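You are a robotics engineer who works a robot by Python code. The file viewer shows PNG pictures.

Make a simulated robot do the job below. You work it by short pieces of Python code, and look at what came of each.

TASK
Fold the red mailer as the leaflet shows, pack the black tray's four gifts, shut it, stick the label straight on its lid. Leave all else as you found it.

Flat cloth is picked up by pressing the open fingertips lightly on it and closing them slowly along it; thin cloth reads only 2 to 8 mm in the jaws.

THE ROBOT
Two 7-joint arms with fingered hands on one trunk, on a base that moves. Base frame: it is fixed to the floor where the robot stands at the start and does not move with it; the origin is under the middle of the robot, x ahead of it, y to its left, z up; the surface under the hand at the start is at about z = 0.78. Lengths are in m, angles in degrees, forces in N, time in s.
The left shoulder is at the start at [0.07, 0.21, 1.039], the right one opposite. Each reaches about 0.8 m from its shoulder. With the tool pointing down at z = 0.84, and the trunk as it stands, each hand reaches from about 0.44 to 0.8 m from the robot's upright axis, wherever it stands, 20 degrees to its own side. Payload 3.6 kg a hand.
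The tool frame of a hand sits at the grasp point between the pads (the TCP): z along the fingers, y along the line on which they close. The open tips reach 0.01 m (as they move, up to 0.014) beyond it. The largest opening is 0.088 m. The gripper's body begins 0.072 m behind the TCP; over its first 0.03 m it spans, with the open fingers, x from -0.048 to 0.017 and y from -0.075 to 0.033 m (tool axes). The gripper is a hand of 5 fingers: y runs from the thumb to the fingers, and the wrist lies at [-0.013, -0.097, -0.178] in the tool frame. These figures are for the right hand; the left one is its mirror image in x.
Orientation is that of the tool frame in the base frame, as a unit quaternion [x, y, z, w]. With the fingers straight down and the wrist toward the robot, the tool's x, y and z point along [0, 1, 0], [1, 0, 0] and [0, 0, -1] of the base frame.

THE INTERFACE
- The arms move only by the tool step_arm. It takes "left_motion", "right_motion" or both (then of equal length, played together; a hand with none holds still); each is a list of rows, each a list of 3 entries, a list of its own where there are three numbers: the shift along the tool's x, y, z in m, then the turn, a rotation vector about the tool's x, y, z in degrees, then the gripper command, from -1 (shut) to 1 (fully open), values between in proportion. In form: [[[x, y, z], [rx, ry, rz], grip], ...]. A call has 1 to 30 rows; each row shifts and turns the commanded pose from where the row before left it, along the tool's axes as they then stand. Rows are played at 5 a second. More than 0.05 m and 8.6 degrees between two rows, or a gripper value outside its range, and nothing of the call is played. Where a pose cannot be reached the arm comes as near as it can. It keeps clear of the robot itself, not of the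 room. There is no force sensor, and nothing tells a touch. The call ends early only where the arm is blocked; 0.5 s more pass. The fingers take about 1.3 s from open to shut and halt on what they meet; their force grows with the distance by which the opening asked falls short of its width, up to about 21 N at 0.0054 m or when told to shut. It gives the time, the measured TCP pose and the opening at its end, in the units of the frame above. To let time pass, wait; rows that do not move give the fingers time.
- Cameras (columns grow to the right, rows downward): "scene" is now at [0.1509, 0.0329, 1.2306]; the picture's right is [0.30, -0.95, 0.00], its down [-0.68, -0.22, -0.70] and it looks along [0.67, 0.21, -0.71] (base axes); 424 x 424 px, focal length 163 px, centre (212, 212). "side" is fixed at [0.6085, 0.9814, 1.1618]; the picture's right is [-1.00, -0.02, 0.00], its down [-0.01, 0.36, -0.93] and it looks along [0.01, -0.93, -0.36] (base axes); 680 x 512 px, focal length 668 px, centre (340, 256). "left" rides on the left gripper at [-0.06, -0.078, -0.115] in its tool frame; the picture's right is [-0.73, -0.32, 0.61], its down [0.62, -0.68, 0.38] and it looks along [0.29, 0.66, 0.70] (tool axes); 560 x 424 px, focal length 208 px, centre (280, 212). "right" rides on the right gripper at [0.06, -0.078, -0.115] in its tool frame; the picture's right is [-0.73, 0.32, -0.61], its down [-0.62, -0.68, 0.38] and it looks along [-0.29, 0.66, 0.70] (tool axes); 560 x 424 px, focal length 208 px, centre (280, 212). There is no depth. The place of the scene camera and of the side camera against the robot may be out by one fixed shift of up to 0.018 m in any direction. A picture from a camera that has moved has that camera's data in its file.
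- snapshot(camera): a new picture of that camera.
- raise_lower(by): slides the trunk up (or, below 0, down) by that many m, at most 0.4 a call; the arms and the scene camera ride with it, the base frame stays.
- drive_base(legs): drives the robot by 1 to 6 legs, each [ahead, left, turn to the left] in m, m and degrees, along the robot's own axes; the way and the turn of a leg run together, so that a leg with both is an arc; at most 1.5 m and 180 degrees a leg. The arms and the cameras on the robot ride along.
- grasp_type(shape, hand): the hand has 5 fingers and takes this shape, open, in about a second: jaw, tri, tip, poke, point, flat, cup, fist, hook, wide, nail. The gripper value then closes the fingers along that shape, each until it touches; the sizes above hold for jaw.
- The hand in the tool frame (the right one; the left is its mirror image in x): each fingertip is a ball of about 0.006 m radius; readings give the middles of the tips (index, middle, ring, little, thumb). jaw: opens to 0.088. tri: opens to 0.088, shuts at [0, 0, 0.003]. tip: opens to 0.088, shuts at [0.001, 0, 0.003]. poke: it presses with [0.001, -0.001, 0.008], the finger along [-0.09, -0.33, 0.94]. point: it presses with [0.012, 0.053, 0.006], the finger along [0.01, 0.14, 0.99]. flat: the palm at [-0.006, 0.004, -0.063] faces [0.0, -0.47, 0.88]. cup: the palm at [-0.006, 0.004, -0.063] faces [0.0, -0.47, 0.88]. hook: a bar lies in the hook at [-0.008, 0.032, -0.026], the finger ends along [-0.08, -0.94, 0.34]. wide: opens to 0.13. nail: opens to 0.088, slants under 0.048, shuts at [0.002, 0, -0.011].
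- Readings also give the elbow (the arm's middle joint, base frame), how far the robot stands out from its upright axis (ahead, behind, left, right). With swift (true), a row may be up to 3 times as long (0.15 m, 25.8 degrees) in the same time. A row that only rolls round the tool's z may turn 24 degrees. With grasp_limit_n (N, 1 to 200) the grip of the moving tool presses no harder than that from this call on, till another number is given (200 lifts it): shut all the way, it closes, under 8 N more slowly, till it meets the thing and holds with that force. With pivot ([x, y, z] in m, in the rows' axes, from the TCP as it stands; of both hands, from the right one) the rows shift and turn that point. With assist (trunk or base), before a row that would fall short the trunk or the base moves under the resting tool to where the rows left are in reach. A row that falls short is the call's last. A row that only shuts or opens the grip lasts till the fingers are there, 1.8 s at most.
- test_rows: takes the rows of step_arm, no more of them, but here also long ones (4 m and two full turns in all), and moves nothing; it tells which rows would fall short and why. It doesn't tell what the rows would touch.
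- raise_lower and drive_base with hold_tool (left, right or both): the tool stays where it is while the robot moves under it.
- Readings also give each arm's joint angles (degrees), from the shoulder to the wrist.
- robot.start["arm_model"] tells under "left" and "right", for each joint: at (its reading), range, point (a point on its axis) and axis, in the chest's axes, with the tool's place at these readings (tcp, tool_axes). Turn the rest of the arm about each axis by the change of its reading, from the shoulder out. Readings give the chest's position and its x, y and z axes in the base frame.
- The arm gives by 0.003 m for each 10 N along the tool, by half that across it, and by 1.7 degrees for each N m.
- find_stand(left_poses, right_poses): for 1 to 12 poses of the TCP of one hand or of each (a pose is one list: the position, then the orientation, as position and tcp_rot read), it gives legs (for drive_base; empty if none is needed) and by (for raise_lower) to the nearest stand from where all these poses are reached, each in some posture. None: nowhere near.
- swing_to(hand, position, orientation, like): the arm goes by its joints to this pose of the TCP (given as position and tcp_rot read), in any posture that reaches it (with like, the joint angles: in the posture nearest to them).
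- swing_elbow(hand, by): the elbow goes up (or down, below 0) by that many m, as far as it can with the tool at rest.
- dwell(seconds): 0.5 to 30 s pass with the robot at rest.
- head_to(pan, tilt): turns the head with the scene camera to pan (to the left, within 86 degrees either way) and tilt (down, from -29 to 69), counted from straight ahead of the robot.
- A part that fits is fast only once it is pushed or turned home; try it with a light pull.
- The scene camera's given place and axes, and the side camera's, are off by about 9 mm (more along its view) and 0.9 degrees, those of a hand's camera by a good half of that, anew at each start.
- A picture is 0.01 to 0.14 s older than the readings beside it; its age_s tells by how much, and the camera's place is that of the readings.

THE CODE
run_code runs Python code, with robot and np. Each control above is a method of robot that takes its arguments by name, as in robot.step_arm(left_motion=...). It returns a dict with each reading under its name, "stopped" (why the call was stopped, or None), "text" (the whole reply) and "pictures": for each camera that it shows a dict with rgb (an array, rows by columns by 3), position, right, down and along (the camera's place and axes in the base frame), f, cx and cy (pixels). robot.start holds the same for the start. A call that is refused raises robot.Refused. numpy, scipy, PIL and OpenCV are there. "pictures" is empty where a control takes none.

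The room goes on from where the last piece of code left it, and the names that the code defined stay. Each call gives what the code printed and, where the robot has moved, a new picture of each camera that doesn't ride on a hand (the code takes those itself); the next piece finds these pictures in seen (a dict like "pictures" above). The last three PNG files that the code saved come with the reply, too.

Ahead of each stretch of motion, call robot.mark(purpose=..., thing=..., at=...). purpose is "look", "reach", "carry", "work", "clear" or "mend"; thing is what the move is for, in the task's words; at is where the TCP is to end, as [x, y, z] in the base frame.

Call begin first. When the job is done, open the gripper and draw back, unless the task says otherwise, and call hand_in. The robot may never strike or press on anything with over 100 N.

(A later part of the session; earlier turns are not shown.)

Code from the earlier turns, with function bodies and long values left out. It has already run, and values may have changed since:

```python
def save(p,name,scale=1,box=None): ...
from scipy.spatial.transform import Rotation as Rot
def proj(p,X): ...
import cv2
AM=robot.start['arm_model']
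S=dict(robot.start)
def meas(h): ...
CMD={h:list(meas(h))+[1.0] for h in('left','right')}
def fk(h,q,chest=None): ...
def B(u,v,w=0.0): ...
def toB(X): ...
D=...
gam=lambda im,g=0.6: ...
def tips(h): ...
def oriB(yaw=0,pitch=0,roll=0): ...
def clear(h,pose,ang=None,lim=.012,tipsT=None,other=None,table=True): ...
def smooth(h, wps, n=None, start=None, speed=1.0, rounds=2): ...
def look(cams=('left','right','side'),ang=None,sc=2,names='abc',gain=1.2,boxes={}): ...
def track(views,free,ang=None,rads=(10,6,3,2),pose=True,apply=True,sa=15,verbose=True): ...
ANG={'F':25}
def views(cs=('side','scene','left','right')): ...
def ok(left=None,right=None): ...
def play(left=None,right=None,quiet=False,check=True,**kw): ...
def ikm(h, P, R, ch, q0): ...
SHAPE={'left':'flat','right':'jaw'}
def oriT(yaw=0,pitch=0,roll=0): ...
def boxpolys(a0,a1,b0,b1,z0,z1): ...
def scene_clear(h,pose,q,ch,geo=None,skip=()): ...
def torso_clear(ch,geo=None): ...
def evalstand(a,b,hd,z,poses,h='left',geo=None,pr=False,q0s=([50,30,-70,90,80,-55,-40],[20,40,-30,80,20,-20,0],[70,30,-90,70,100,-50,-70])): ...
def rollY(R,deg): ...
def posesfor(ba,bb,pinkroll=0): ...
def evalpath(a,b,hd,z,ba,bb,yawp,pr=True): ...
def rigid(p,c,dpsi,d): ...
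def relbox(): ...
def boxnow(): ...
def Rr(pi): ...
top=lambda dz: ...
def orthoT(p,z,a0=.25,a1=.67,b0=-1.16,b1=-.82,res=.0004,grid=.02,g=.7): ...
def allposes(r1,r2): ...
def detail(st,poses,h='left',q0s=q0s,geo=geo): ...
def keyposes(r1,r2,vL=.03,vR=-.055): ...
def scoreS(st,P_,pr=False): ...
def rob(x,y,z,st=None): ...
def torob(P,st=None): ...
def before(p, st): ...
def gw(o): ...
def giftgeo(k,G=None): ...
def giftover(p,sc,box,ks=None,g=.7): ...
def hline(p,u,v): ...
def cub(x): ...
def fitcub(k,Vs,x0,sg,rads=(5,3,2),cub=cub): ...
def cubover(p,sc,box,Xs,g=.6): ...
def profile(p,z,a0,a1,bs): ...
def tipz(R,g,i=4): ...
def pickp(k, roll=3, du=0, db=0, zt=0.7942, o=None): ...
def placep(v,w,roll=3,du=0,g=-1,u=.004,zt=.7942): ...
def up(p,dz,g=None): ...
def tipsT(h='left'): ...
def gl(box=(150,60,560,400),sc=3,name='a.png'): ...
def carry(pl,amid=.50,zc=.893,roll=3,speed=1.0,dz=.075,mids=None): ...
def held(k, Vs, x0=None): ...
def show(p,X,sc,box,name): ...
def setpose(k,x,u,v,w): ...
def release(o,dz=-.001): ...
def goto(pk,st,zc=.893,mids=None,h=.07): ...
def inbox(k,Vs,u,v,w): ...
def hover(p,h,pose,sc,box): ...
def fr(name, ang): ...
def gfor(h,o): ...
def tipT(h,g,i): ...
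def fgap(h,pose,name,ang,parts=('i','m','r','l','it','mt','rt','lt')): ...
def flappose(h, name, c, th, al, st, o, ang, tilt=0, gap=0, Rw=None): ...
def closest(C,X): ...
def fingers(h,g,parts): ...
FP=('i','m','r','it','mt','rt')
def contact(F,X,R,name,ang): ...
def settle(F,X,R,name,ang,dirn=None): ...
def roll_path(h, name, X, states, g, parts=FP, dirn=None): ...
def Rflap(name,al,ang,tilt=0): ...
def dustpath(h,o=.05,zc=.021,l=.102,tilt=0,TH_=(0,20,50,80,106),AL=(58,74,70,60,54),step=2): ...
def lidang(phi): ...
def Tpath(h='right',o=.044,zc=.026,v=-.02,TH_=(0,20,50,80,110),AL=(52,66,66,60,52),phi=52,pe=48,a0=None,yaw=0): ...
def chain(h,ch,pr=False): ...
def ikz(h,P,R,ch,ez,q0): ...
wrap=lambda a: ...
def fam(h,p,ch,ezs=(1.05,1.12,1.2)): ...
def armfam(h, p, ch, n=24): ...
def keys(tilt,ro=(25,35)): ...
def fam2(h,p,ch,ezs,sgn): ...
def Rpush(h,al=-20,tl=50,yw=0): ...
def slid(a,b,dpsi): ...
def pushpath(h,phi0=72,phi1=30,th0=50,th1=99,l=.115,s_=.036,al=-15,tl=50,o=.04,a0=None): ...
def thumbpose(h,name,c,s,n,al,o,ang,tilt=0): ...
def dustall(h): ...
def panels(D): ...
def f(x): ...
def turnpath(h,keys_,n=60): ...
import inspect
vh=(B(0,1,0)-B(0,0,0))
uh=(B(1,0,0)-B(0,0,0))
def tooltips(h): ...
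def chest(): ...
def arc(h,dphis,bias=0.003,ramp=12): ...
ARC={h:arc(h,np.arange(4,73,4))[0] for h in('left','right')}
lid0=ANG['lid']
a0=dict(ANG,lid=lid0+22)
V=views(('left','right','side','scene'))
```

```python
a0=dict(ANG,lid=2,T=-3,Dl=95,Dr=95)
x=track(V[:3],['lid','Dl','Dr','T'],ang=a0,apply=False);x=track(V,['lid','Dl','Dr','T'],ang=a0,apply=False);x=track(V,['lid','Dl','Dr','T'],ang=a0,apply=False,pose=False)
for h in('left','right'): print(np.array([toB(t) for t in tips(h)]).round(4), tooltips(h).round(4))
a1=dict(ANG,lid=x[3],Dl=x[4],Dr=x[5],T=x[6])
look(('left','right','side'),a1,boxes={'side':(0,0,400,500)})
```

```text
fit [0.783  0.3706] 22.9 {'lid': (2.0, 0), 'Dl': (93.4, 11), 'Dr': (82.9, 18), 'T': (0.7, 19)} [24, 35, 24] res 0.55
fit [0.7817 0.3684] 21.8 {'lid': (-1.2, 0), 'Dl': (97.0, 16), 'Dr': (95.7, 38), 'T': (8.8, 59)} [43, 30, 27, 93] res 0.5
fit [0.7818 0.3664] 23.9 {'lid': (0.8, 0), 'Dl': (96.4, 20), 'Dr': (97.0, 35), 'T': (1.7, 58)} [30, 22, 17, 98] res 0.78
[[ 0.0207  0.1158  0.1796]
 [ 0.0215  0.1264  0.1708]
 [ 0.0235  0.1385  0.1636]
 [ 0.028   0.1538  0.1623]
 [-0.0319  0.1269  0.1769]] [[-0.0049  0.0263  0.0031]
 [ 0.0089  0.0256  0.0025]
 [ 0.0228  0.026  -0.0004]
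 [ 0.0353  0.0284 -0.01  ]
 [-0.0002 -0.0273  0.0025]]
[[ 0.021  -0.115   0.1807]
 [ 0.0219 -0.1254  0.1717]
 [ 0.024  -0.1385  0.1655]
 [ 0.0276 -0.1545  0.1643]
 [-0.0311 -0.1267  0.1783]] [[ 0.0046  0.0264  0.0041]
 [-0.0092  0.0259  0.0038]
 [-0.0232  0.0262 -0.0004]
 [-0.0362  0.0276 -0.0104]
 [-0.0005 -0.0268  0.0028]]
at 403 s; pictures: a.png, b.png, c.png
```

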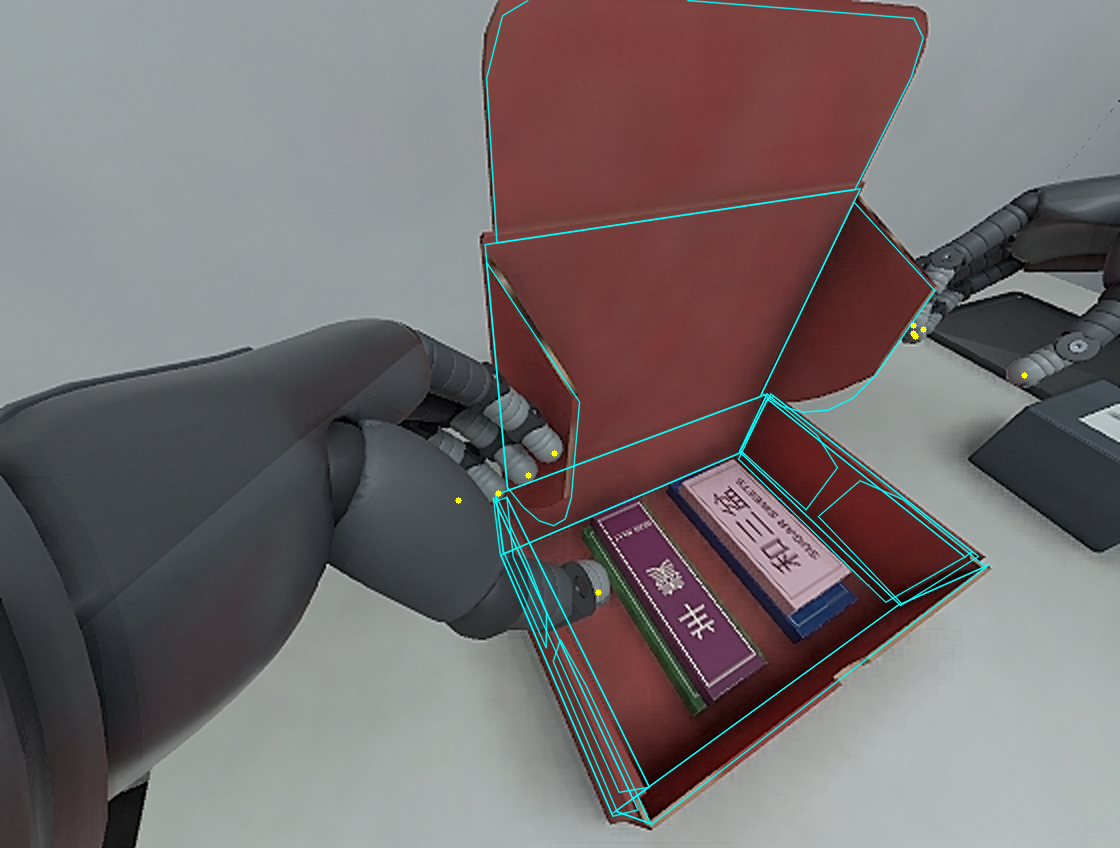

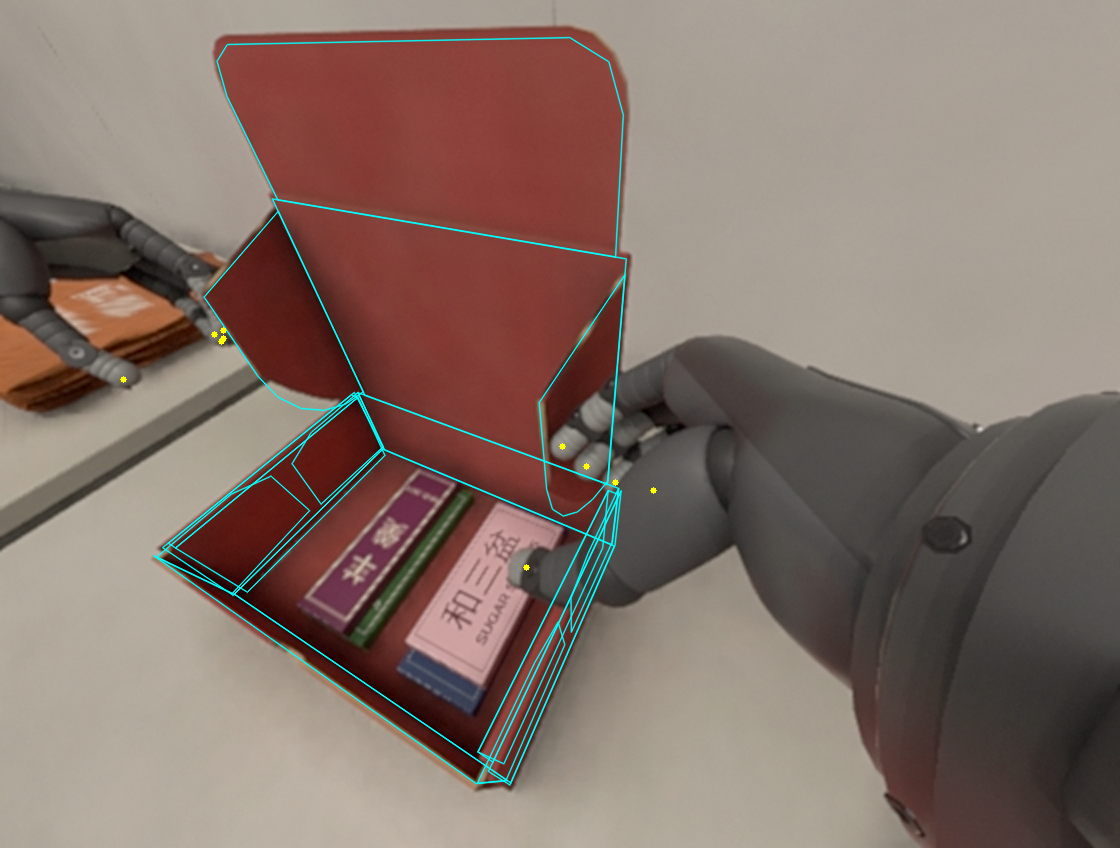

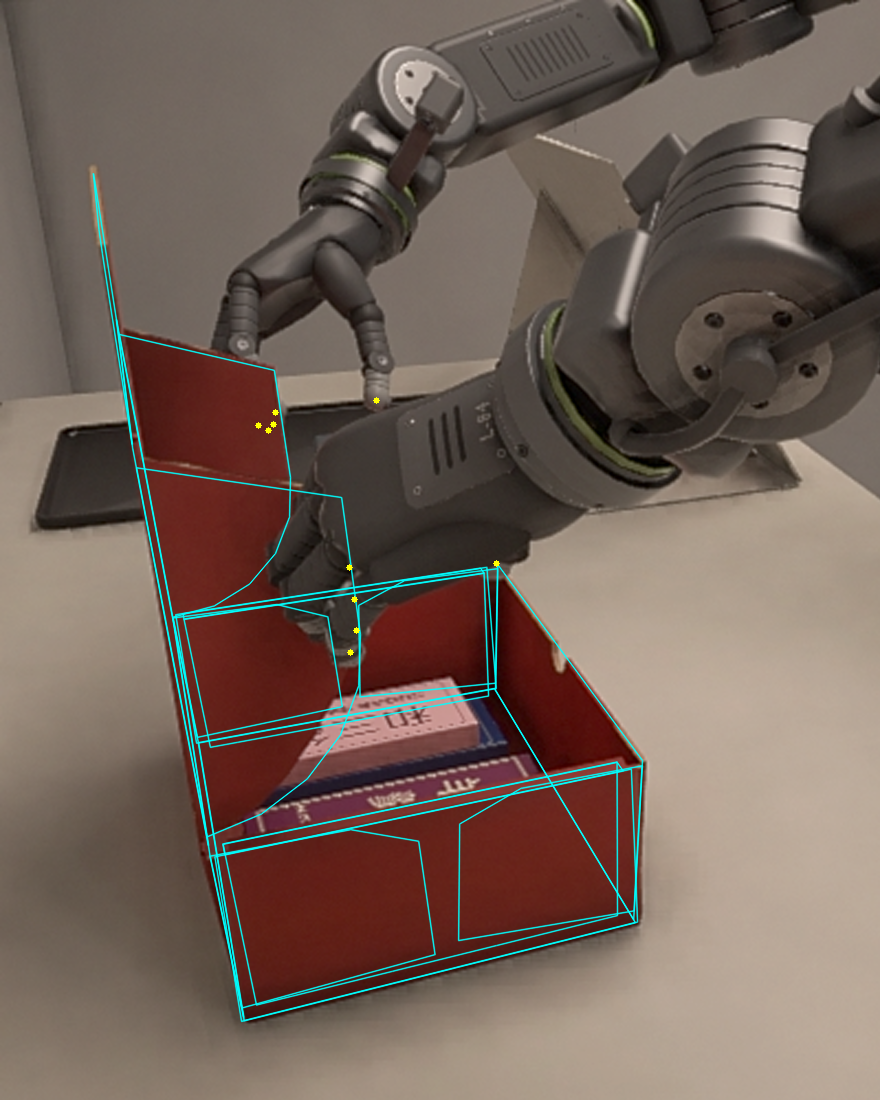

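```python
ANG.update(lid=1.0,Dl=96.5,Dr=96.5,T=0)
def flapview(p,name,res=0.0003):
    P,s0,n0,_=fr(name,ANG);ls=np.arange(0.18,-0.02,-res);ss=np.arange(-0.01,0.085,res)
    X=np.array([P(l) for l in ls])[:,None]+ss[None,:,None]*s0
    uv=proj(p,X.reshape(-1,3)).reshape(len(ls),len(ss),2).astype(np.float32)
    im=cv2.remap(gam(p['rgb'],.7),uv[...,0],uv[...,1],cv2.INTER_CUBIC).copy()
    for l in np.arange(0,.18,.02): cv2.line(im,(0,int((.18-l)/res)),(im.shape[1],int((.18-l)/res)),(0,255,255),1)
    for s in np.arange(0,.085,.02): cv2.line(im,(int((s+.01)/res),0),(int((s+.01)/res),im.shape[0]),(0,255,255),1)
    return im
import cv2
save(np.concatenate([flapview(V[0],'Dr'),flapview(V[1],'Dl'),flapview(V[2],'Dl'),flapview(V[2],'Dr')],1),'a.png')
```

```text
at 403 s; pictures: a.png
```

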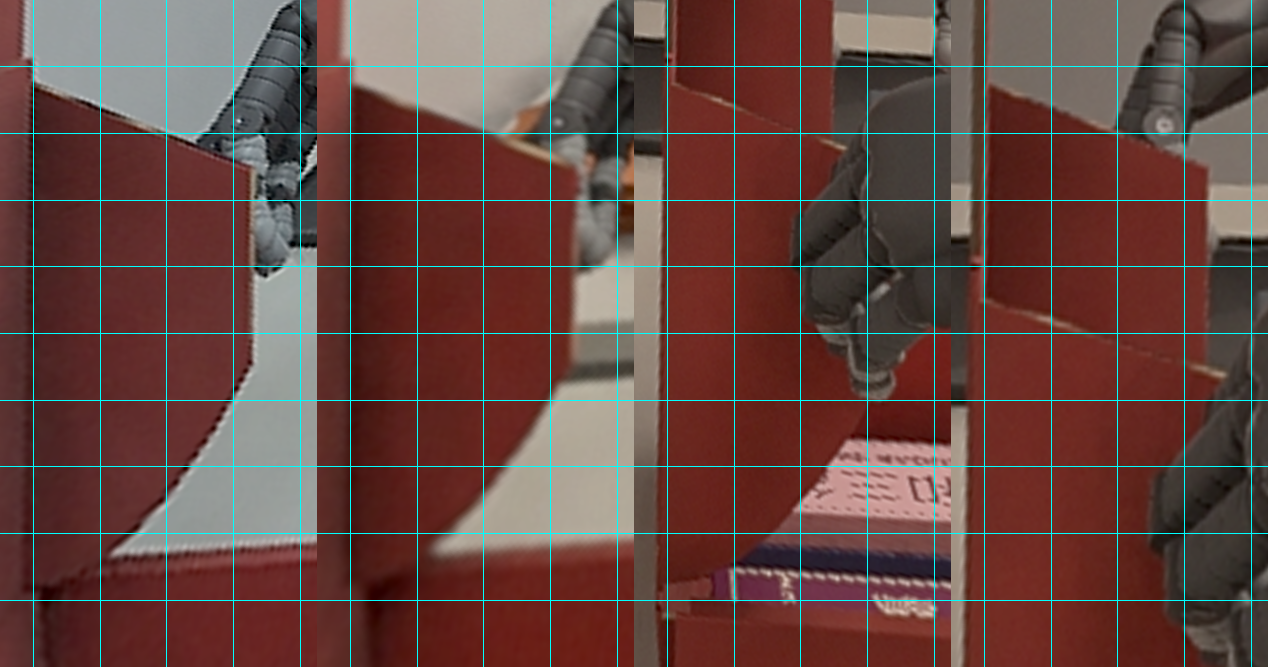

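```python
print(SHAPE, FP)
D['ll']+=0.0025;D['d1']+=0.003;D['d2']+=0.0025;D['dl']=0.0665
def gap(h,pose,name,ang,parts):
    return contact(fingers(h,pose[2],parts),pose[0],pose[1],name,ang)[0]
def Tp(o,zc,v,TH_,AL,tilt=0,h='left',step=2):
    a0=dict(ANG,Dl=50);g=gfor(h,o);ths=np.arange(0,TH_[-1]+.1,step)
    from scipy.interpolate import PchipInterpolator
    f=PchipInterpolator(TH_,AL)
    st=[(dict(a0,T=t),Rflap('T',f(t),a0,tilt)) for t in ths];P,s0,n0,_=fr('T',st[0][0]);R=st[0][1]
    X=P(v)+s0*D['tl']-R@(tipT(h,g,1)+[0,-.012,-zc])
    return roll_path(h,'T',X,st,g,dirn=R[:,1])
for o,AL in((.04,(60,78,72,60,52)),(.05,(58,74,70,60,54))):
    pth=Tp(o,.022,.03,(0,20,50,80,110),AL);print(o)
    for p in pth[::5]:
        P,s0,n0,_=fr('T',p[1]);th=p[0][0]+p[0][1]@tipT('left',p[0][2],4)
        print(int(p[1]['T']),toB(p[0][0]).round(3),p[2],'s_f %.3f'%((p[3]-P(0))@s0),'thumb s,n %.3f %.3f'%((th-P(0))@s0,(th-P(0))@n0),'gapT %.1f gapL %.1f'%tuple(1000*gap('left',p[0],k,p[1],('th','tht')) for k in('T','lid')))
```

```text
{'left': 'wide', 'right': 'jaw'} ('i', 'm', 'r', 'it', 'mt', 'rt')
0.04
0 [0.091 0.021 0.274] r s_f 0.071 thumb s,n 0.014 0.008 gapT 1.3 gapL 8.8
10 [0.085 0.021 0.274] r s_f 0.071 thumb s,n 0.014 0.006 gapT -1.1 gapL 7.5
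20 [0.077 0.021 0.272] r s_f 0.071 thumb s,n 0.015 0.010 gapT 3.2 gapL 10.7
30 [0.064 0.021 0.267] r s_f 0.071 thumb s,n 0.018 0.021 gapT 13.7 gapL 20.6
40 [0.053 0.021 0.261] r s_f 0.071 thumb s,n 0.024 0.031 gapT 24.4 gapL 32.8
50 [0.044 0.021 0.254] rt s_f 0.053 thumb s,n 0.033 0.037 gapT 30.4 gapL 42.2
60 [0.037 0.021 0.248] rt s_f 0.052 thumb s,n 0.043 0.041 gapT 33.8 gapL 50.5
70 [0.032 0.021 0.241] rt s_f 0.050 thumb s,n 0.054 0.041 gapT 29.4 gapL 58.0
80 [0.028 0.021 0.234] it s_f 0.046 thumb s,n 0.065 0.039 gapT 24.5 gapL 63.4
90 [0.026 0.021 0.227] mt s_f 0.044 thumb s,n 0.074 0.033 gapT 20.0 gapL 66.5
100 [0.025 0.021 0.22 ] mt s_f 0.043 thumb s,n 0.081 0.026 gapT 16.4 gapL 68.1
110 [0.026 0.021 0.213] mt s_f 0.042 thumb s,n 0.086 0.017 gapT 13.5 gapL 68.0
0.05
0 [0.088 0.021 0.271] r s_f 0.071 thumb s,n 0.008 0.015 gapT 7.6 gapL 9.3
10 [0.082 0.021 0.27 ] r s_f 0.071 thumb s,n 0.007 0.014 gapT 6.5 gapL 8.3
20 [0.073 0.021 0.268] r s_f 0.071 thumb s,n 0.009 0.019 gapT 12.0 gapL 14.0
30 [0.062 0.021 0.264] r s_f 0.071 thumb s,n 0.014 0.030 gapT 23.0 gapL 26.0
40 [0.05  0.021 0.257] r s_f 0.071 thumb s,n 0.022 0.041 gapT 33.7 gapL 38.2
50 [0.041 0.021 0.25 ] rt s_f 0.053 thumb s,n 0.032 0.047 gapT 40.3 gapL 47.6
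60 [0.035 0.021 0.244] rt s_f 0.052 thumb s,n 0.043 0.051 gapT 41.8 gapL 55.9
70 [0.029 0.021 0.237] rt s_f 0.050 thumb s,n 0.056 0.051 gapT 37.5 gapL 63.5
80 [0.025 0.021 0.229] it s_f 0.047 thumb s,n 0.069 0.048 gapT 33.1 gapL 69.0
90 [0.023 0.021 0.222] mt s_f 0.045 thumb s,n 0.079 0.042 gapT 29.2 gapL 72.1
100 [0.022 0.021 0.215] mt s_f 0.044 thumb s,n 0.088 0.034 gapT 25.9 gapL 73.5
110 [0.023 0.021 0.208] mt s_f 0.042 thumb s,n 0.094 0.024 gapT 23.9 gapL 73.3
at 403 s; pictures: none, as the robot has not moved
```

```python
def lidpt(l,s,v,phi,dw=0):
    hu,hw=D['b']+D['hb']*np.cos(np.radians(ANG['K'])),D['hb'];p=np.radians(phi)
    return B(hu-l*np.cos(p)-s*np.sin(p),v,hw+l*np.sin(p)-s*np.cos(p)+dw)
def Rv(deg): return Rot.from_rotvec(-np.radians(deg)*vh).as_matrix()   # turn the way the lid shuts
print((Rv(10)@[0,0,1])@uh)
def follow(h,poses,q=None,angs=None,other=None,every=1,lim=.006,show=True):
    q=np.array(S[h+'_joint angles'],float) if q is None else q
    for i,p in enumerate(poses):
        q,e=ikm(h,p[0],p[1],chest(),q)
        if show and(i%every==0 or i==len(poses)-1):
            sc=scene_clear(h,p,q,chest());a=None if angs is None else(angs[i] if isinstance(angs,list) else angs);o=None if other is None else(other[i] if isinstance(other,list) else other)
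            print(i,toB(p[0]).round(3),q.round(0).astype(int),'e%.1f'%e if e>.5 else '',{k:np.round(v,3).tolist() for k,v in sc.items() if min(v)<.05},clear(h,p,a,lim=lim,other=o,table=False) if a else '')
    return q
phi0=92-ANG['lid']
for al,tl,rot in((58,15,10),(66,20,12)):
    print(al,tl)
    R=Rpush('right',al,tl);pin=(lidpt(.108,.045,-.108,phi0)-R@[0,0,.003],R,CMD['right'][2])
    w=smooth('right',[pin]);q=follow('right',w,angs=dict(ANG,Dr=85),every=3)
    ph=np.linspace(phi0,48,7);ps=[];
    for p in ph:
        R2=Rv(rot*(phi0-p)/(phi0-48))@R;ps.append((lidpt(.108,.045,-.108,p)-R2@[0,0,.003],R2,-.85))
    follow('right',ps,q,[dict(ANG,lid=92-p,Dr=99,T=52) for p in ph],every=2)
```

```text
-0.17364817766693033
58 15
0 [-0.    -0.123  0.18 ] [ 65  42 -83  76 101 -22  26]  {} ['Dr~it -7']
3 [ 0.013 -0.119  0.181] [ 41  38 -54  85  40 -22  78]  {} ['Dr~it -6']
6 [ 0.026 -0.114  0.183] [ 23  18 -27  87   3 -29  95]  {} ['Dr~it -0']
9 [ 0.039 -0.11   0.185] [ 19   2 -19  83 -38 -32 126]  {} ['Dr~it 3']
0 [ 0.039 -0.11   0.185] [ 19   2 -19  83 -38 -32 127]  {} ['Dr~tht -5']
2 [ 0.013 -0.11   0.17 ] [ 13   2 -19  86 -48 -27 135]  {} ['Dr~tht -5']
4 [-0.008 -0.11   0.15 ] [  8   0 -16  85 -65 -21 149]  {} ['Dr~th -6']
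6 [-0.024 -0.11   0.125] [  5  -2 -14  82 -90 -18 172] e2.2 {} ['Dr~th -7']
66 20
0 [-0.    -0.123  0.18 ] [ 65  42 -84  77  97 -21  30]  {} ['Dr~it -7']
3 [ 0.013 -0.118  0.181] [ 40  36 -52  87  31 -28  85]  {} ['Dr~it -5']
6 [ 0.026 -0.114  0.183] [ 24  18 -31  90  -8 -38 106]  {} ['Dr~it 1']
9 [ 0.039 -0.109  0.185] [ 22   2 -25  83 -43 -46 133]  {} ['Dr~it 4']
0 [ 0.039 -0.109  0.185] [ 22   2 -25  83 -43 -46 133]  {} ['Dr~tht -2']
2 [ 0.013 -0.109  0.171] [ 16   3 -25  86 -52 -43 141]  {} ['Dr~th -2']
4 [-0.008 -0.109  0.15 ] [ 10   0 -21  85 -66 -36 150]  {} ['Dr~th -3']
6 [-0.024 -0.109  0.126] [  7  -2 -20  81 -85 -32 168]  {} ['Dr~th -3']
at 403 s; pictures: none, as the robot has not moved
```

```python
print(AM['right']['range'],AM['left']['range'])
gR=CMD['right'][2];it=tooltips('right')[0]
def idxpose(l,s,v,al,tl,phi=phi0):
    R=Rpush('right',al,tl);return (lidpt(l,s,v,phi)-R@it,R,gR)
for al,tl,rot in((58,5,0),(58,8,10)):
    print(al,tl)
    R=Rpush('right',al,tl);pin=(lidpt(.108,.045,-.108,phi0)-R@[0,0,.003],R,gR)
    w=smooth('right',[idxpose(.105,.052,-.117,8,22),idxpose(.108,.042,-.119,27,7),pin]);q=follow('right',w,angs=dict(ANG,Dr=92),every=2)
    ph=np.linspace(phi0,48,7);ps=[];
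    for p in ph:
        R2=Rv(rot*(phi0-p)/(phi0-48))@R;ps.append((lidpt(.108,.045,-.108,p)-R2@[0,0,.003],R2,-.85))
    follow('right',ps,q,[dict(ANG,lid=92-p,Dr=99,T=52) for p in ph],every=2)
```

```text
[[-66.0, 170.0], [-23.0, 147.0], [-147.0, 147.0], [2.0, 144.0], [-164.0, 164.0], [-81.0, 81.0], [-172.0, 172.0]] [[-66.0, 170.0], [-23.0, 147.0], [-147.0, 147.0], [2.0, 144.0], [-164.0, 164.0], [-81.0, 81.0], [-172.0, 172.0]]
58 5
0 [-0.002 -0.123  0.179] [ 60  41 -75  72 111 -27  13]  {'leaf': [0.169, 0.047]} ['Dr~it -5']
2 [ 0.004 -0.12   0.178] [ 50  39 -65  72 120 -21   8]  {'leaf': [0.155, 0.029]} ['Dr~it -4']
4 [ 0.011 -0.116  0.179] [ 40  36 -54  74 125 -12   4]  {'leaf': [0.155, 0.04]} ['Dr~it -3']
6 [ 0.019 -0.112  0.18 ] [ 31  30 -46  77 125   2   2]  {} ['Dr~it -1']
8 [ 0.029 -0.11   0.182] [ 29  26 -47  80 129  22  -2]  {} ['Dr~it 3']
10 [ 0.039 -0.11   0.184] [ 28  18 -45  79 125  39  -5]  {} []
0 [ 0.039 -0.11   0.184] [ 28  18 -45  79 125  39  -5]  {} ['Dr~tht -5']
2 [ 0.013 -0.11   0.17 ] [ 23  19 -45  82 123  41  -4]  {} ['Dr~tht -5']
4 [-0.008 -0.11   0.15 ] [ 20  20 -46  84 118  42   0]  {} ['Dr~th -6']
6 [-0.024 -0.11   0.125] [ 18  20 -47  82 113  42   6]  {} ['Dr~th -7']
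58 8
0 [-0.002 -0.123  0.179] [ 60  41 -75  72 111 -27  13]  {'leaf': [0.169, 0.047]} ['Dr~it -5']
2 [ 0.004 -0.12   0.178] [ 50  39 -65  72 120 -21   8]  {'leaf': [0.155, 0.029]} ['Dr~it -4']
4 [ 0.011 -0.116  0.179] [ 40  36 -54  74 125 -12   4]  {'leaf': [0.155, 0.04]} ['Dr~it -3']
6 [ 0.019 -0.112  0.18 ] [ 31  31 -47  77 125   2   3]  {} ['Dr~it -1']
8 [ 0.029 -0.11   0.182] [ 31  28 -50  81 133  24  -4]  {} ['Dr~it 3']
10 [ 0.039 -0.11   0.184] [ 30  20 -49  80 133  43  -9]  {} []
0 [ 0.039 -0.11   0.184] [ 30  20 -49  80 133  43  -9]  {} ['Dr~tht -5']
2 [ 0.013 -0.11   0.17 ] [ 26  21 -50  82 122  44  -1]  {} ['Dr~tht -5']
4 [-0.008 -0.11   0.15 ] [ 23  21 -51  80 111  45   9]  {} ['Dr~th -6']
6 [-0.024 -0.11   0.125] [ 22  21 -55  75 101  49  21]  {} ['Dr~th -7']
at 403 s; pictures: none, as the robot has not moved
```

```python
RT=Rpush('right',58,5);PIN=(lidpt(.108,.045,-.108,phi0)-RT@[0,0,.003],RT,gR)
wR=smooth('right',[idxpose(.108,.040,-.118,5,26),idxpose(.11,.036,-.12,27,7),PIN]);qR=follow('right',wR,angs=dict(ANG,Dr=92),every=1)
TPL=Tp(.04,.022,.07,(0,20,50,80,110),(60,78,72,60,52))
g70=gfor('left',.075);P0,R0_,g0=TPL[0][0];aL=dict(ANG,Dl=52)
Pc,Rc,gc=CMD['left']
def rel(P,du=0,dv=0,dw=0): return P+uh*du+vh*dv+np.array([0,0,dw])
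for mid in (oriB(-25,45,-15),):
    wL=smooth('left',[(rel(Pc,-.012,.035,.012),Rc,gc),(B(-.02,.15,.25),mid,g70),(rel(P0,-.05,.01,.012),R0_,g70),(rel(P0,-.004,0,.003),R0_,g70)])
    print(len(wL));qL=follow('left',wL,angs=aL,every=2,other=PIN,lim=.01)
follow('left',[p[0] for p in TPL[::5]],qL,[p[1] for p in TPL[::5]],other=PIN,lim=.008);
```

```text
0 [ 0.002 -0.124  0.18 ] [ 60  40 -75  70 112 -28  12]  {'leaf': [0.173, 0.048]} ['Dr~it -5']
1 [ 0.01  -0.123  0.18 ] [ 56  39 -70  69 117 -26   9]  {'leaf': [0.167, 0.039]} ['Dr~it -4']
2 [ 0.016 -0.121  0.181] [ 51  37 -64  68 121 -23   6]  {'leaf': [0.163, 0.033]} ['Dr~it -3']
3 [ 0.02  -0.12   0.181] [ 47  36 -60  69 124 -18   5]  {'leaf': [0.16, 0.034]} ['Dr~it -3']
4 [ 0.022 -0.117  0.181] [ 42  35 -55  71 125 -12   4]  {'leaf': [0.161, 0.041]} ['Dr~it -2']
5 [ 0.023 -0.115  0.182] [ 36  33 -49  73 126  -6   3]  {} ['Dr~it -1']
6 [ 0.025 -0.113  0.182] [ 32  30 -46  76 125   2   2]  {} ['Dr~it -0']
7 [ 0.028 -0.112  0.182] [ 31  28 -47  78 127  12   1]  {} ['Dr~it 2']
8 [ 0.032 -0.111  0.183] [ 29  26 -47  80 129  22  -2]  {} ['Dr~it 4']
9 [ 0.035 -0.11   0.183] [ 28  22 -46  80 128  31  -4]  {} ['Dr~it 6']
10 [ 0.039 -0.11   0.184] [ 28  18 -45  79 125  40  -5]  {} []
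12
0 [-0.016  0.154  0.192] [ 74  51 -96  85 107 -18  24]  {} ['Dl~m 3']
2 [-0.019  0.156  0.213] [ 61  55 -79  96  56 -17  56]  {} []
4 [-0.019  0.152  0.232] [ 42  53 -57 103  24 -21  66]  {} []
6 [-0.011  0.139  0.252] [ 30  44 -43 107  -1 -26  68]  {} []
8 [0.013 0.108 0.269] [ 28  29 -39 104 -24 -37  67]  {} []
10 [0.05  0.07  0.283] [ 32  13 -40  92 -49 -44  71]  {} []
11 [0.087 0.061 0.277] [ 37   9 -40  80 -54 -40  77]  {} ['T~lt 7']
0 [0.091 0.061 0.274] [ 37   9 -40  78 -55 -39  78]  {} ['T~lt -6']
1 [0.085 0.061 0.274] [ 38  11 -48  72 -79 -44 106]  {} ['lid~tht 8', 'T~lt -5']
2 [0.077 0.061 0.272] [ 39  12 -52  70 -88 -49 115]  {} ['T~lt -6']
3 [0.064 0.061 0.267] [ 36  13 -52  73 -86 -49 112]  {} ['T~lt -5']
4 [0.053 0.061 0.261] [ 34  14 -51  78 -83 -49 108]  {} ['T~lt -7']
5 [0.044 0.061 0.254] [ 32  14 -50  81 -79 -48 103]  {} ['T~lt -5']
6 [0.037 0.061 0.248] [ 31  15 -49  84 -73 -47  97]  {} ['T~lt -2']
7 [0.032 0.061 0.241] [ 30  15 -49  87 -65 -48  90]  {} ['T~rt 1']
8 [0.028 0.061 0.234] [ 30  16 -48  89 -58 -48  84]  {} ['T~it 1']
9 [0.026 0.061 0.227] [ 30  16 -48  90 -54 -49  81]  {} ['T~mt 1']
10 [0.025 0.061 0.22 ] [ 30  16 -48  90 -50 -50  78]  {} ['T~mt 1']
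11 [0.026 0.061 0.213] [ 31  16 -48  90 -46 -50  76]  {} ['T~mt 1']
at 403 s; pictures: none, as the robot has not moved
```

```python
def Tp(o,zc,v,TH_,AL,roll=7,h='left',step=2):
    a0=dict(ANG,Dl=50);g=gfor(h,o);ths=np.arange(0,TH_[-1]+.1,step)
    from scipy.interpolate import PchipInterpolator
    f=PchipInterpolator(TH_,AL);Z=Rot.from_rotvec([0,0,np.radians(roll)]).as_matrix()
    st=[(dict(a0,T=t),Rflap('T',f(t),a0)@Z) for t in ths];P,s0,n0,_=fr('T',st[0][0]);R=st[0][1]
    X=P(v)+s0*D['tl']-R@(tipT(h,g,1)+[0,-.012,-zc])
    return roll_path(h,'T',X,st,g,parts=FP+('l','lt'),dirn=R[:,1])
def showT(pth,k=5):
    for p in pth[::k]:
        P,s0,n0,_=fr('T',p[1]);th=p[0][0]+p[0][1]@tipT('left',p[0][2],4)
        print(int(p[1]['T']),toB(p[0][0]).round(3),p[2],'s_f %.3f'%((p[3]-P(0))@s0),'thumb s,n %.3f %.3f'%((th-P(0))@s0,(th-P(0))@n0),'gaps',[round(1000*gap('left',p[0],'T',p[1],k_),1) for k_ in(('th','tht'),('i','it'),('m','mt'),('r','rt'),('l','lt'))])
TPL=Tp(.04,.022,.068,(0,20,50,80,110),(60,78,72,60,52));showT(TPL)
P0,R0_,g0=TPL[0][0]
wL=smooth('left',[(rel(Pc,-.012,.035,.012),Rc,gc),(B(-.02,.15,.25),oriB(-25,45,-15),g70),(rel(P0,-.05,.005,.010),R0_,g70)],n=13)
wR=smooth('right',[idxpose(.108,.040,-.118,5,26),idxpose(.11,.036,-.12,27,7),PIN],n=13)
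print(len(wL),len(wR),ok(wL,wR))
```

```text
0 [0.093 0.062 0.277] lt s_f 0.070 thumb s,n 0.018 0.006 gaps [np.float64(-0.8), np.float64(4.4), np.float64(8.4), np.float64(5.7), np.float64(0.0)]
10 [0.087 0.062 0.278] lt s_f 0.070 thumb s,n 0.018 0.004 gaps [np.float64(-2.9), np.float64(4.3), np.float64(8.3), np.float64(5.6), np.float64(0.0)]
20 [0.077 0.062 0.276] lt s_f 0.069 thumb s,n 0.018 0.008 gaps [np.float64(1.0), np.float64(4.4), np.float64(8.4), np.float64(5.7), np.float64(0.0)]
30 [0.066 0.062 0.271] lt s_f 0.069 thumb s,n 0.021 0.018 gaps [np.float64(10.5), np.float64(4.7), np.float64(8.6), np.float64(5.9), np.float64(0.0)]
40 [0.054 0.062 0.265] lt s_f 0.068 thumb s,n 0.027 0.027 gaps [np.float64(20.2), np.float64(5.1), np.float64(7.0), np.float64(6.3), np.float64(-0.0)]
50 [0.044 0.062 0.257] lt s_f 0.068 thumb s,n 0.034 0.036 gaps [np.float64(28.6), np.float64(1.9), np.float64(3.9), np.float64(4.0), np.float64(-0.0)]
60 [0.036 0.062 0.248] it s_f 0.051 thumb s,n 0.044 0.041 gaps [np.float64(33.6), np.float64(-0.0), np.float64(1.9), np.float64(2.6), np.float64(1.7)]
70 [0.031 0.062 0.242] it s_f 0.049 thumb s,n 0.055 0.041 gaps [np.float64(29.1), np.float64(-0.0), np.float64(1.8), np.float64(3.2), np.float64(5.5)]
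80 [0.027 0.062 0.235] it s_f 0.048 thumb s,n 0.066 0.038 gaps [np.float64(24.3), np.float64(-0.0), np.float64(1.6), np.float64(3.5), np.float64(8.8)]
90 [0.025 0.062 0.227] it s_f 0.046 thumb s,n 0.074 0.032 gaps [np.float64(20.0), np.float64(-0.0), np.float64(1.3), np.float64(3.7), np.float64(11.5)]
100 [0.024 0.062 0.22 ] it s_f 0.045 thumb s,n 0.081 0.025 gaps [np.float64(16.9), np.float64(-0.0), np.float64(0.9), np.float64(3.6), np.float64(13.5)]
110 [0.025 0.062 0.213] it s_f 0.043 thumb s,n 0.087 0.017 gaps [np.float64(14.0), np.float64(-0.0), np.float64(0.6), np.float64(3.3), np.float64(14.8)]
13 13 OK
at 403 s; pictures: scene, side
```

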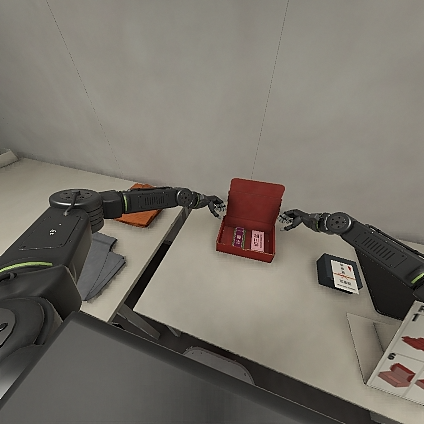

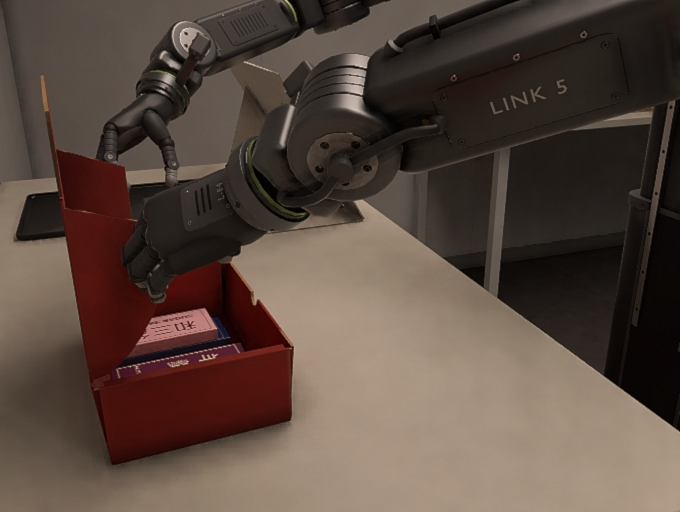

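```python
TPL=Tp(.04,.022,.068,(0,20,50,80,110),(60,78,72,60,52),roll=12);showT(TPL,10)
P0,R0_,g0=TPL[0][0]
wL=smooth('left',[(rel(Pc,-.012,.035,.012),Rc,gc),(B(-.02,.15,.25),oriB(-25,45,-15),g70),(rel(P0,-.05,.005,.010),R0_,g70)],n=13)
wR=smooth('right',[idxpose(.108,.040,-.118,5,26),idxpose(.11,.036,-.12,27,7),PIN],n=len(wL))
robot.mark(purpose='mend',thing='right dust flap (grip anew) and tuck flap',at=PIN[0].tolist())
play(wL,wR)
a0=dict(ANG,Dl=50,Dr=75)
V=views(('left','right','side','scene'))
x=track(V[:3],['lid','Dl','Dr','T'],ang=a0,apply=False);x=track(V,['lid','Dl','Dr','T'],ang=a0,apply=False)
look(('left','right','side'),dict(ANG,lid=x[3],Dl=x[4],Dr=x[5]),boxes={'side':(0,0,400,500)})
```

```text
0 [0.091 0.064 0.275] lt s_f 0.070 thumb s,n 0.016 0.007 gaps [np.float64(0.4), np.float64(0.7), np.float64(6.5), np.float64(4.6), np.float64(0.0)]
20 [0.077 0.064 0.273] lt s_f 0.070 thumb s,n 0.016 0.009 gaps [np.float64(2.3), np.float64(0.8), np.float64(6.5), np.float64(4.7), np.float64(0.0)]
40 [0.054 0.064 0.262] lt s_f 0.068 thumb s,n 0.025 0.029 gaps [np.float64(22.2), np.float64(1.4), np.float64(5.1), np.float64(5.2), np.float64(0.0)]
60 [0.038 0.064 0.249] it s_f 0.050 thumb s,n 0.043 0.039 gaps [np.float64(32.4), np.float64(-0.0), np.float64(3.1), np.float64(5.0), np.float64(5.3)]
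80 [0.029 0.064 0.235] it s_f 0.046 thumb s,n 0.064 0.037 gaps [np.float64(22.6), np.float64(-0.0), np.float64(2.7), np.float64(5.8), np.float64(12.2)]
100 [0.026 0.064 0.221] it s_f 0.044 thumb s,n 0.079 0.024 gaps [np.float64(14.7), np.float64(-0.0), np.float64(1.8), np.float64(5.2), np.float64(16.0)]
left pos [0.7921 0.4449 1.0676] err mm [ 0.6 -1.6 -0.5] deg [ 0.  -0.   0.1] open 0.076 q [ 39.  23. -52.  96. -42. -46.  69.]
right pos [0.862  0.2828 0.9692] err mm [0.6 1.  1.7] deg [-0.   0.  -0.1] open 0.039 q [ 28.  18. -45.  79. 126.  40.  -6.]
fit [0.787 0.372] 25.2 {'lid': (-3.0, 0), 'Dl': (43.5, 8), 'Dr': (74.0, 29), 'T': (-1.6, 65)} [43, 31, 34] res 0.48
fit [0.7869 0.3722] 25.1 {'lid': (-3.0, 0), 'Dl': (43.9, 8), 'Dr': (73.8, 44), 'T': (-1.4, 89)} [43, 31, 33, 71] res 0.45
at 407 s; pictures: scene, side, a.png, b.png, c.png
```

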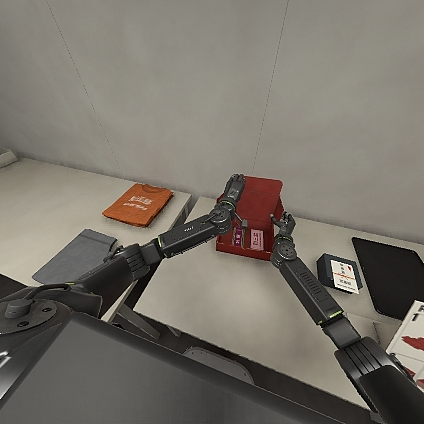

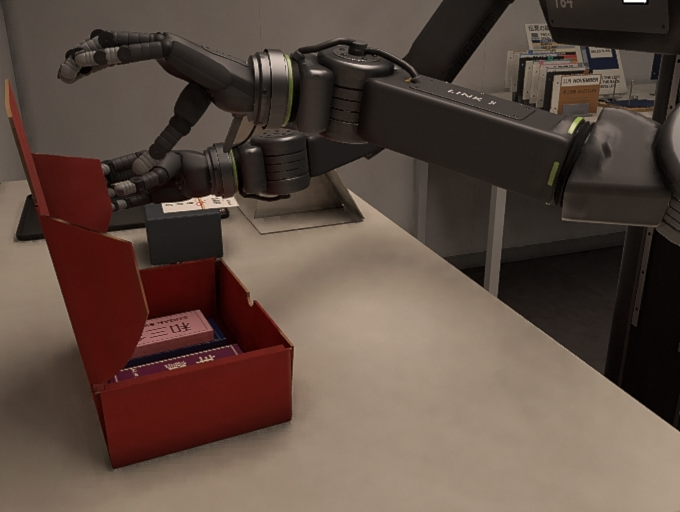

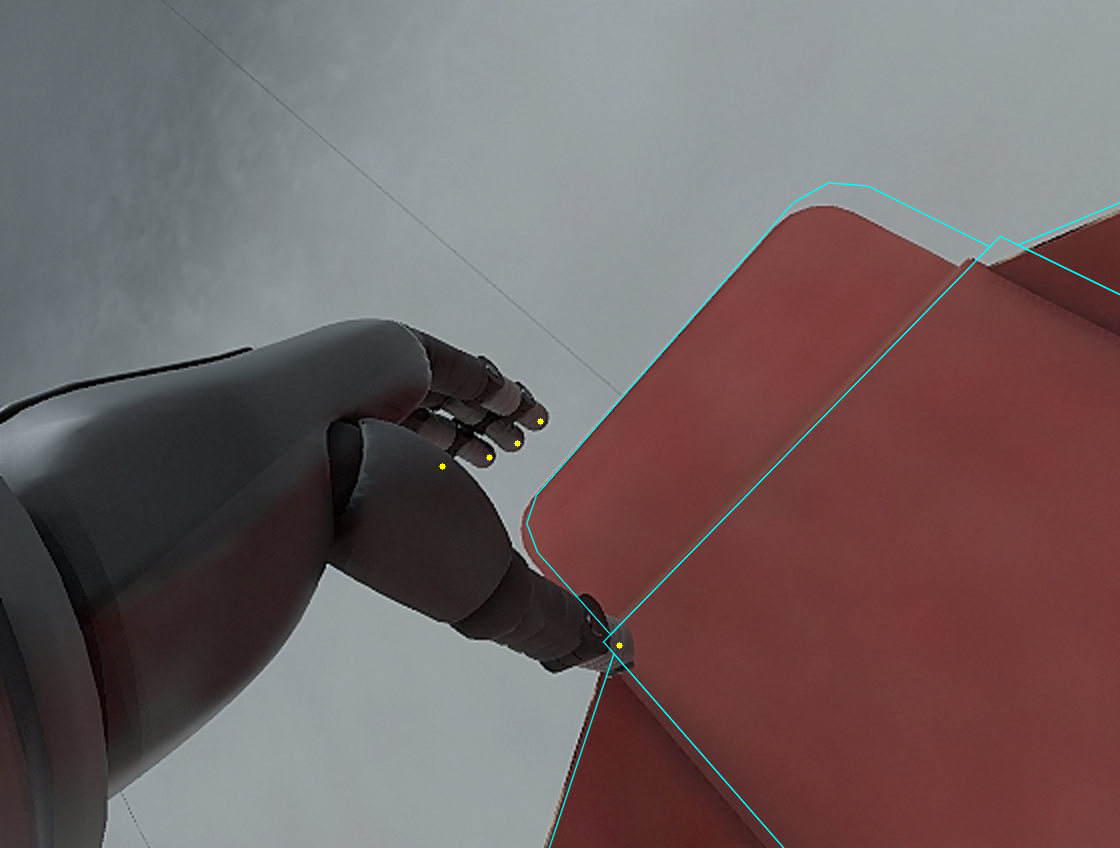

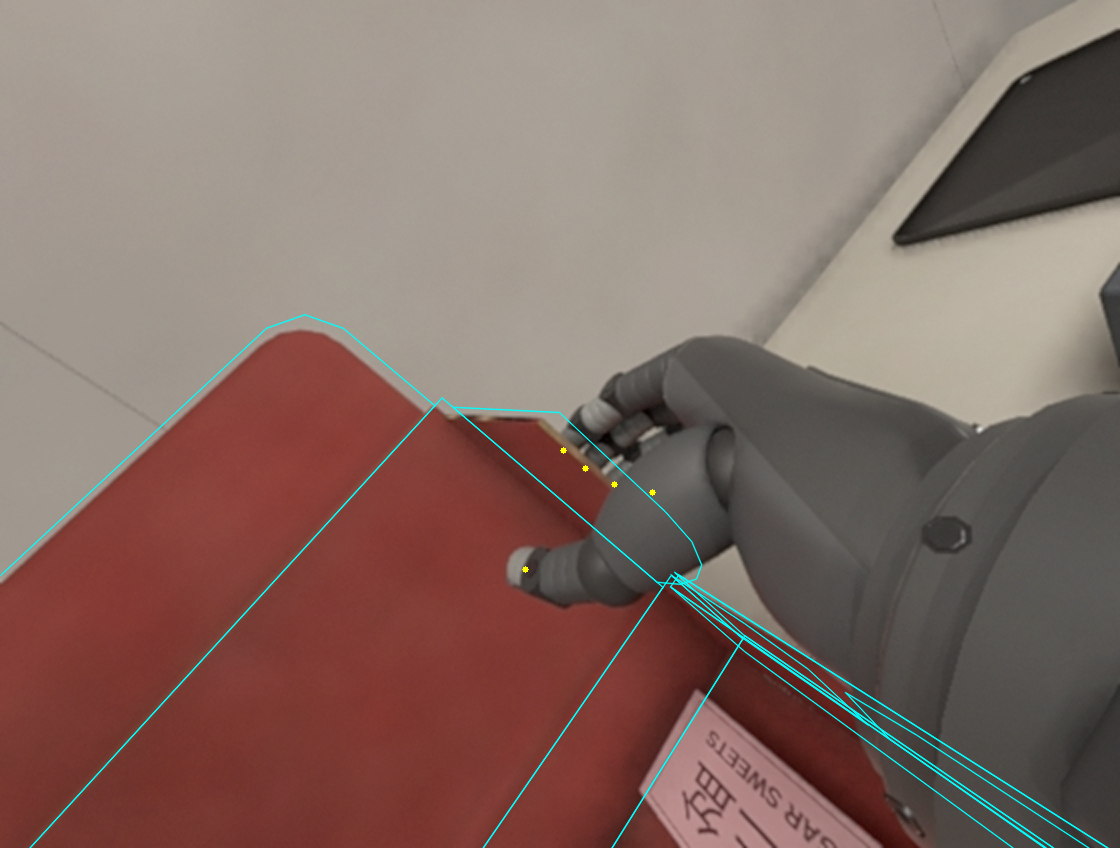

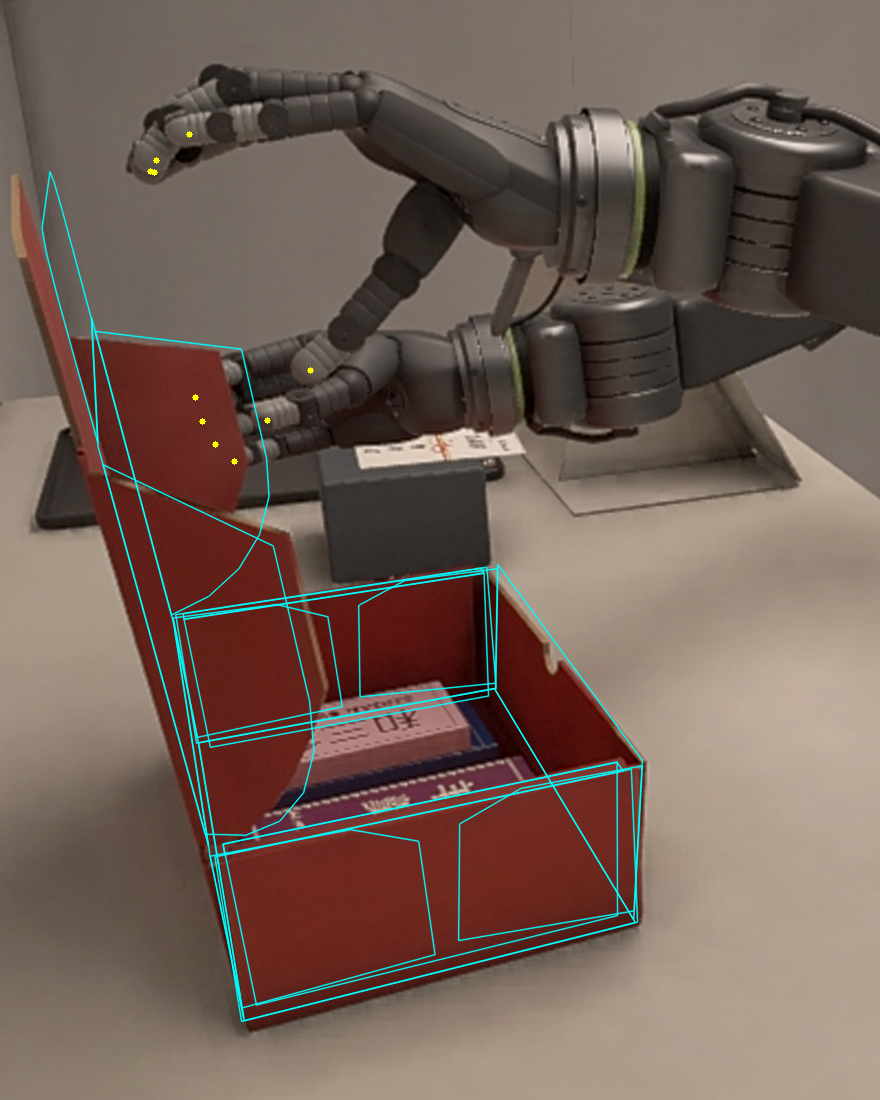

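```python
x=track(V,['lid','Dl','Dr','T'],ang=dict(ANG,lid=-3,Dl=44,Dr=74,T=-1),apply=True)
x=track(V,['lid','Dl','Dr','T'],rads=(4,3,2),apply=True)
vh=(B(0,1,0)-B(0,0,0));uh=(B(1,0,0)-B(0,0,0));phi0=92-ANG['lid']
def inflap(name,X,ang=None):
    P,s0,n0,c=fr(name,ang or ANG);d=np.atleast_2d(X)-P(0);return np.c_[d@c,d@s0,d@n0]
print(inflap('Dr',tips('right')).round(4))
look(('left','right','side'),ANG,boxes={'side':(0,0,400,500)})
```

```text
fit [0.7869 0.3722] 25.1 {'lid': (-3.0, 0), 'Dl': (43.9, 8), 'Dr': (73.8, 44), 'T': (-1.4, 89)} [43, 31, 33, 69] res 0.45
fit [0.7869 0.3722] 25.1 {'lid': (-3.0, 0), 'Dl': (43.8, 8), 'Dr': (73.8, 44), 'T': (-1.4, 89)} [43, 31, 33, 70] res 0.45
[[ 0.1106  0.05   -0.0046]
 [ 0.0975  0.0504 -0.0049]
 [ 0.0836  0.0544 -0.0069]
 [ 0.0708  0.0638 -0.0113]
 [ 0.1039  0.0645  0.0463]]
at 407 s; pictures: a.png, b.png, c.png
```

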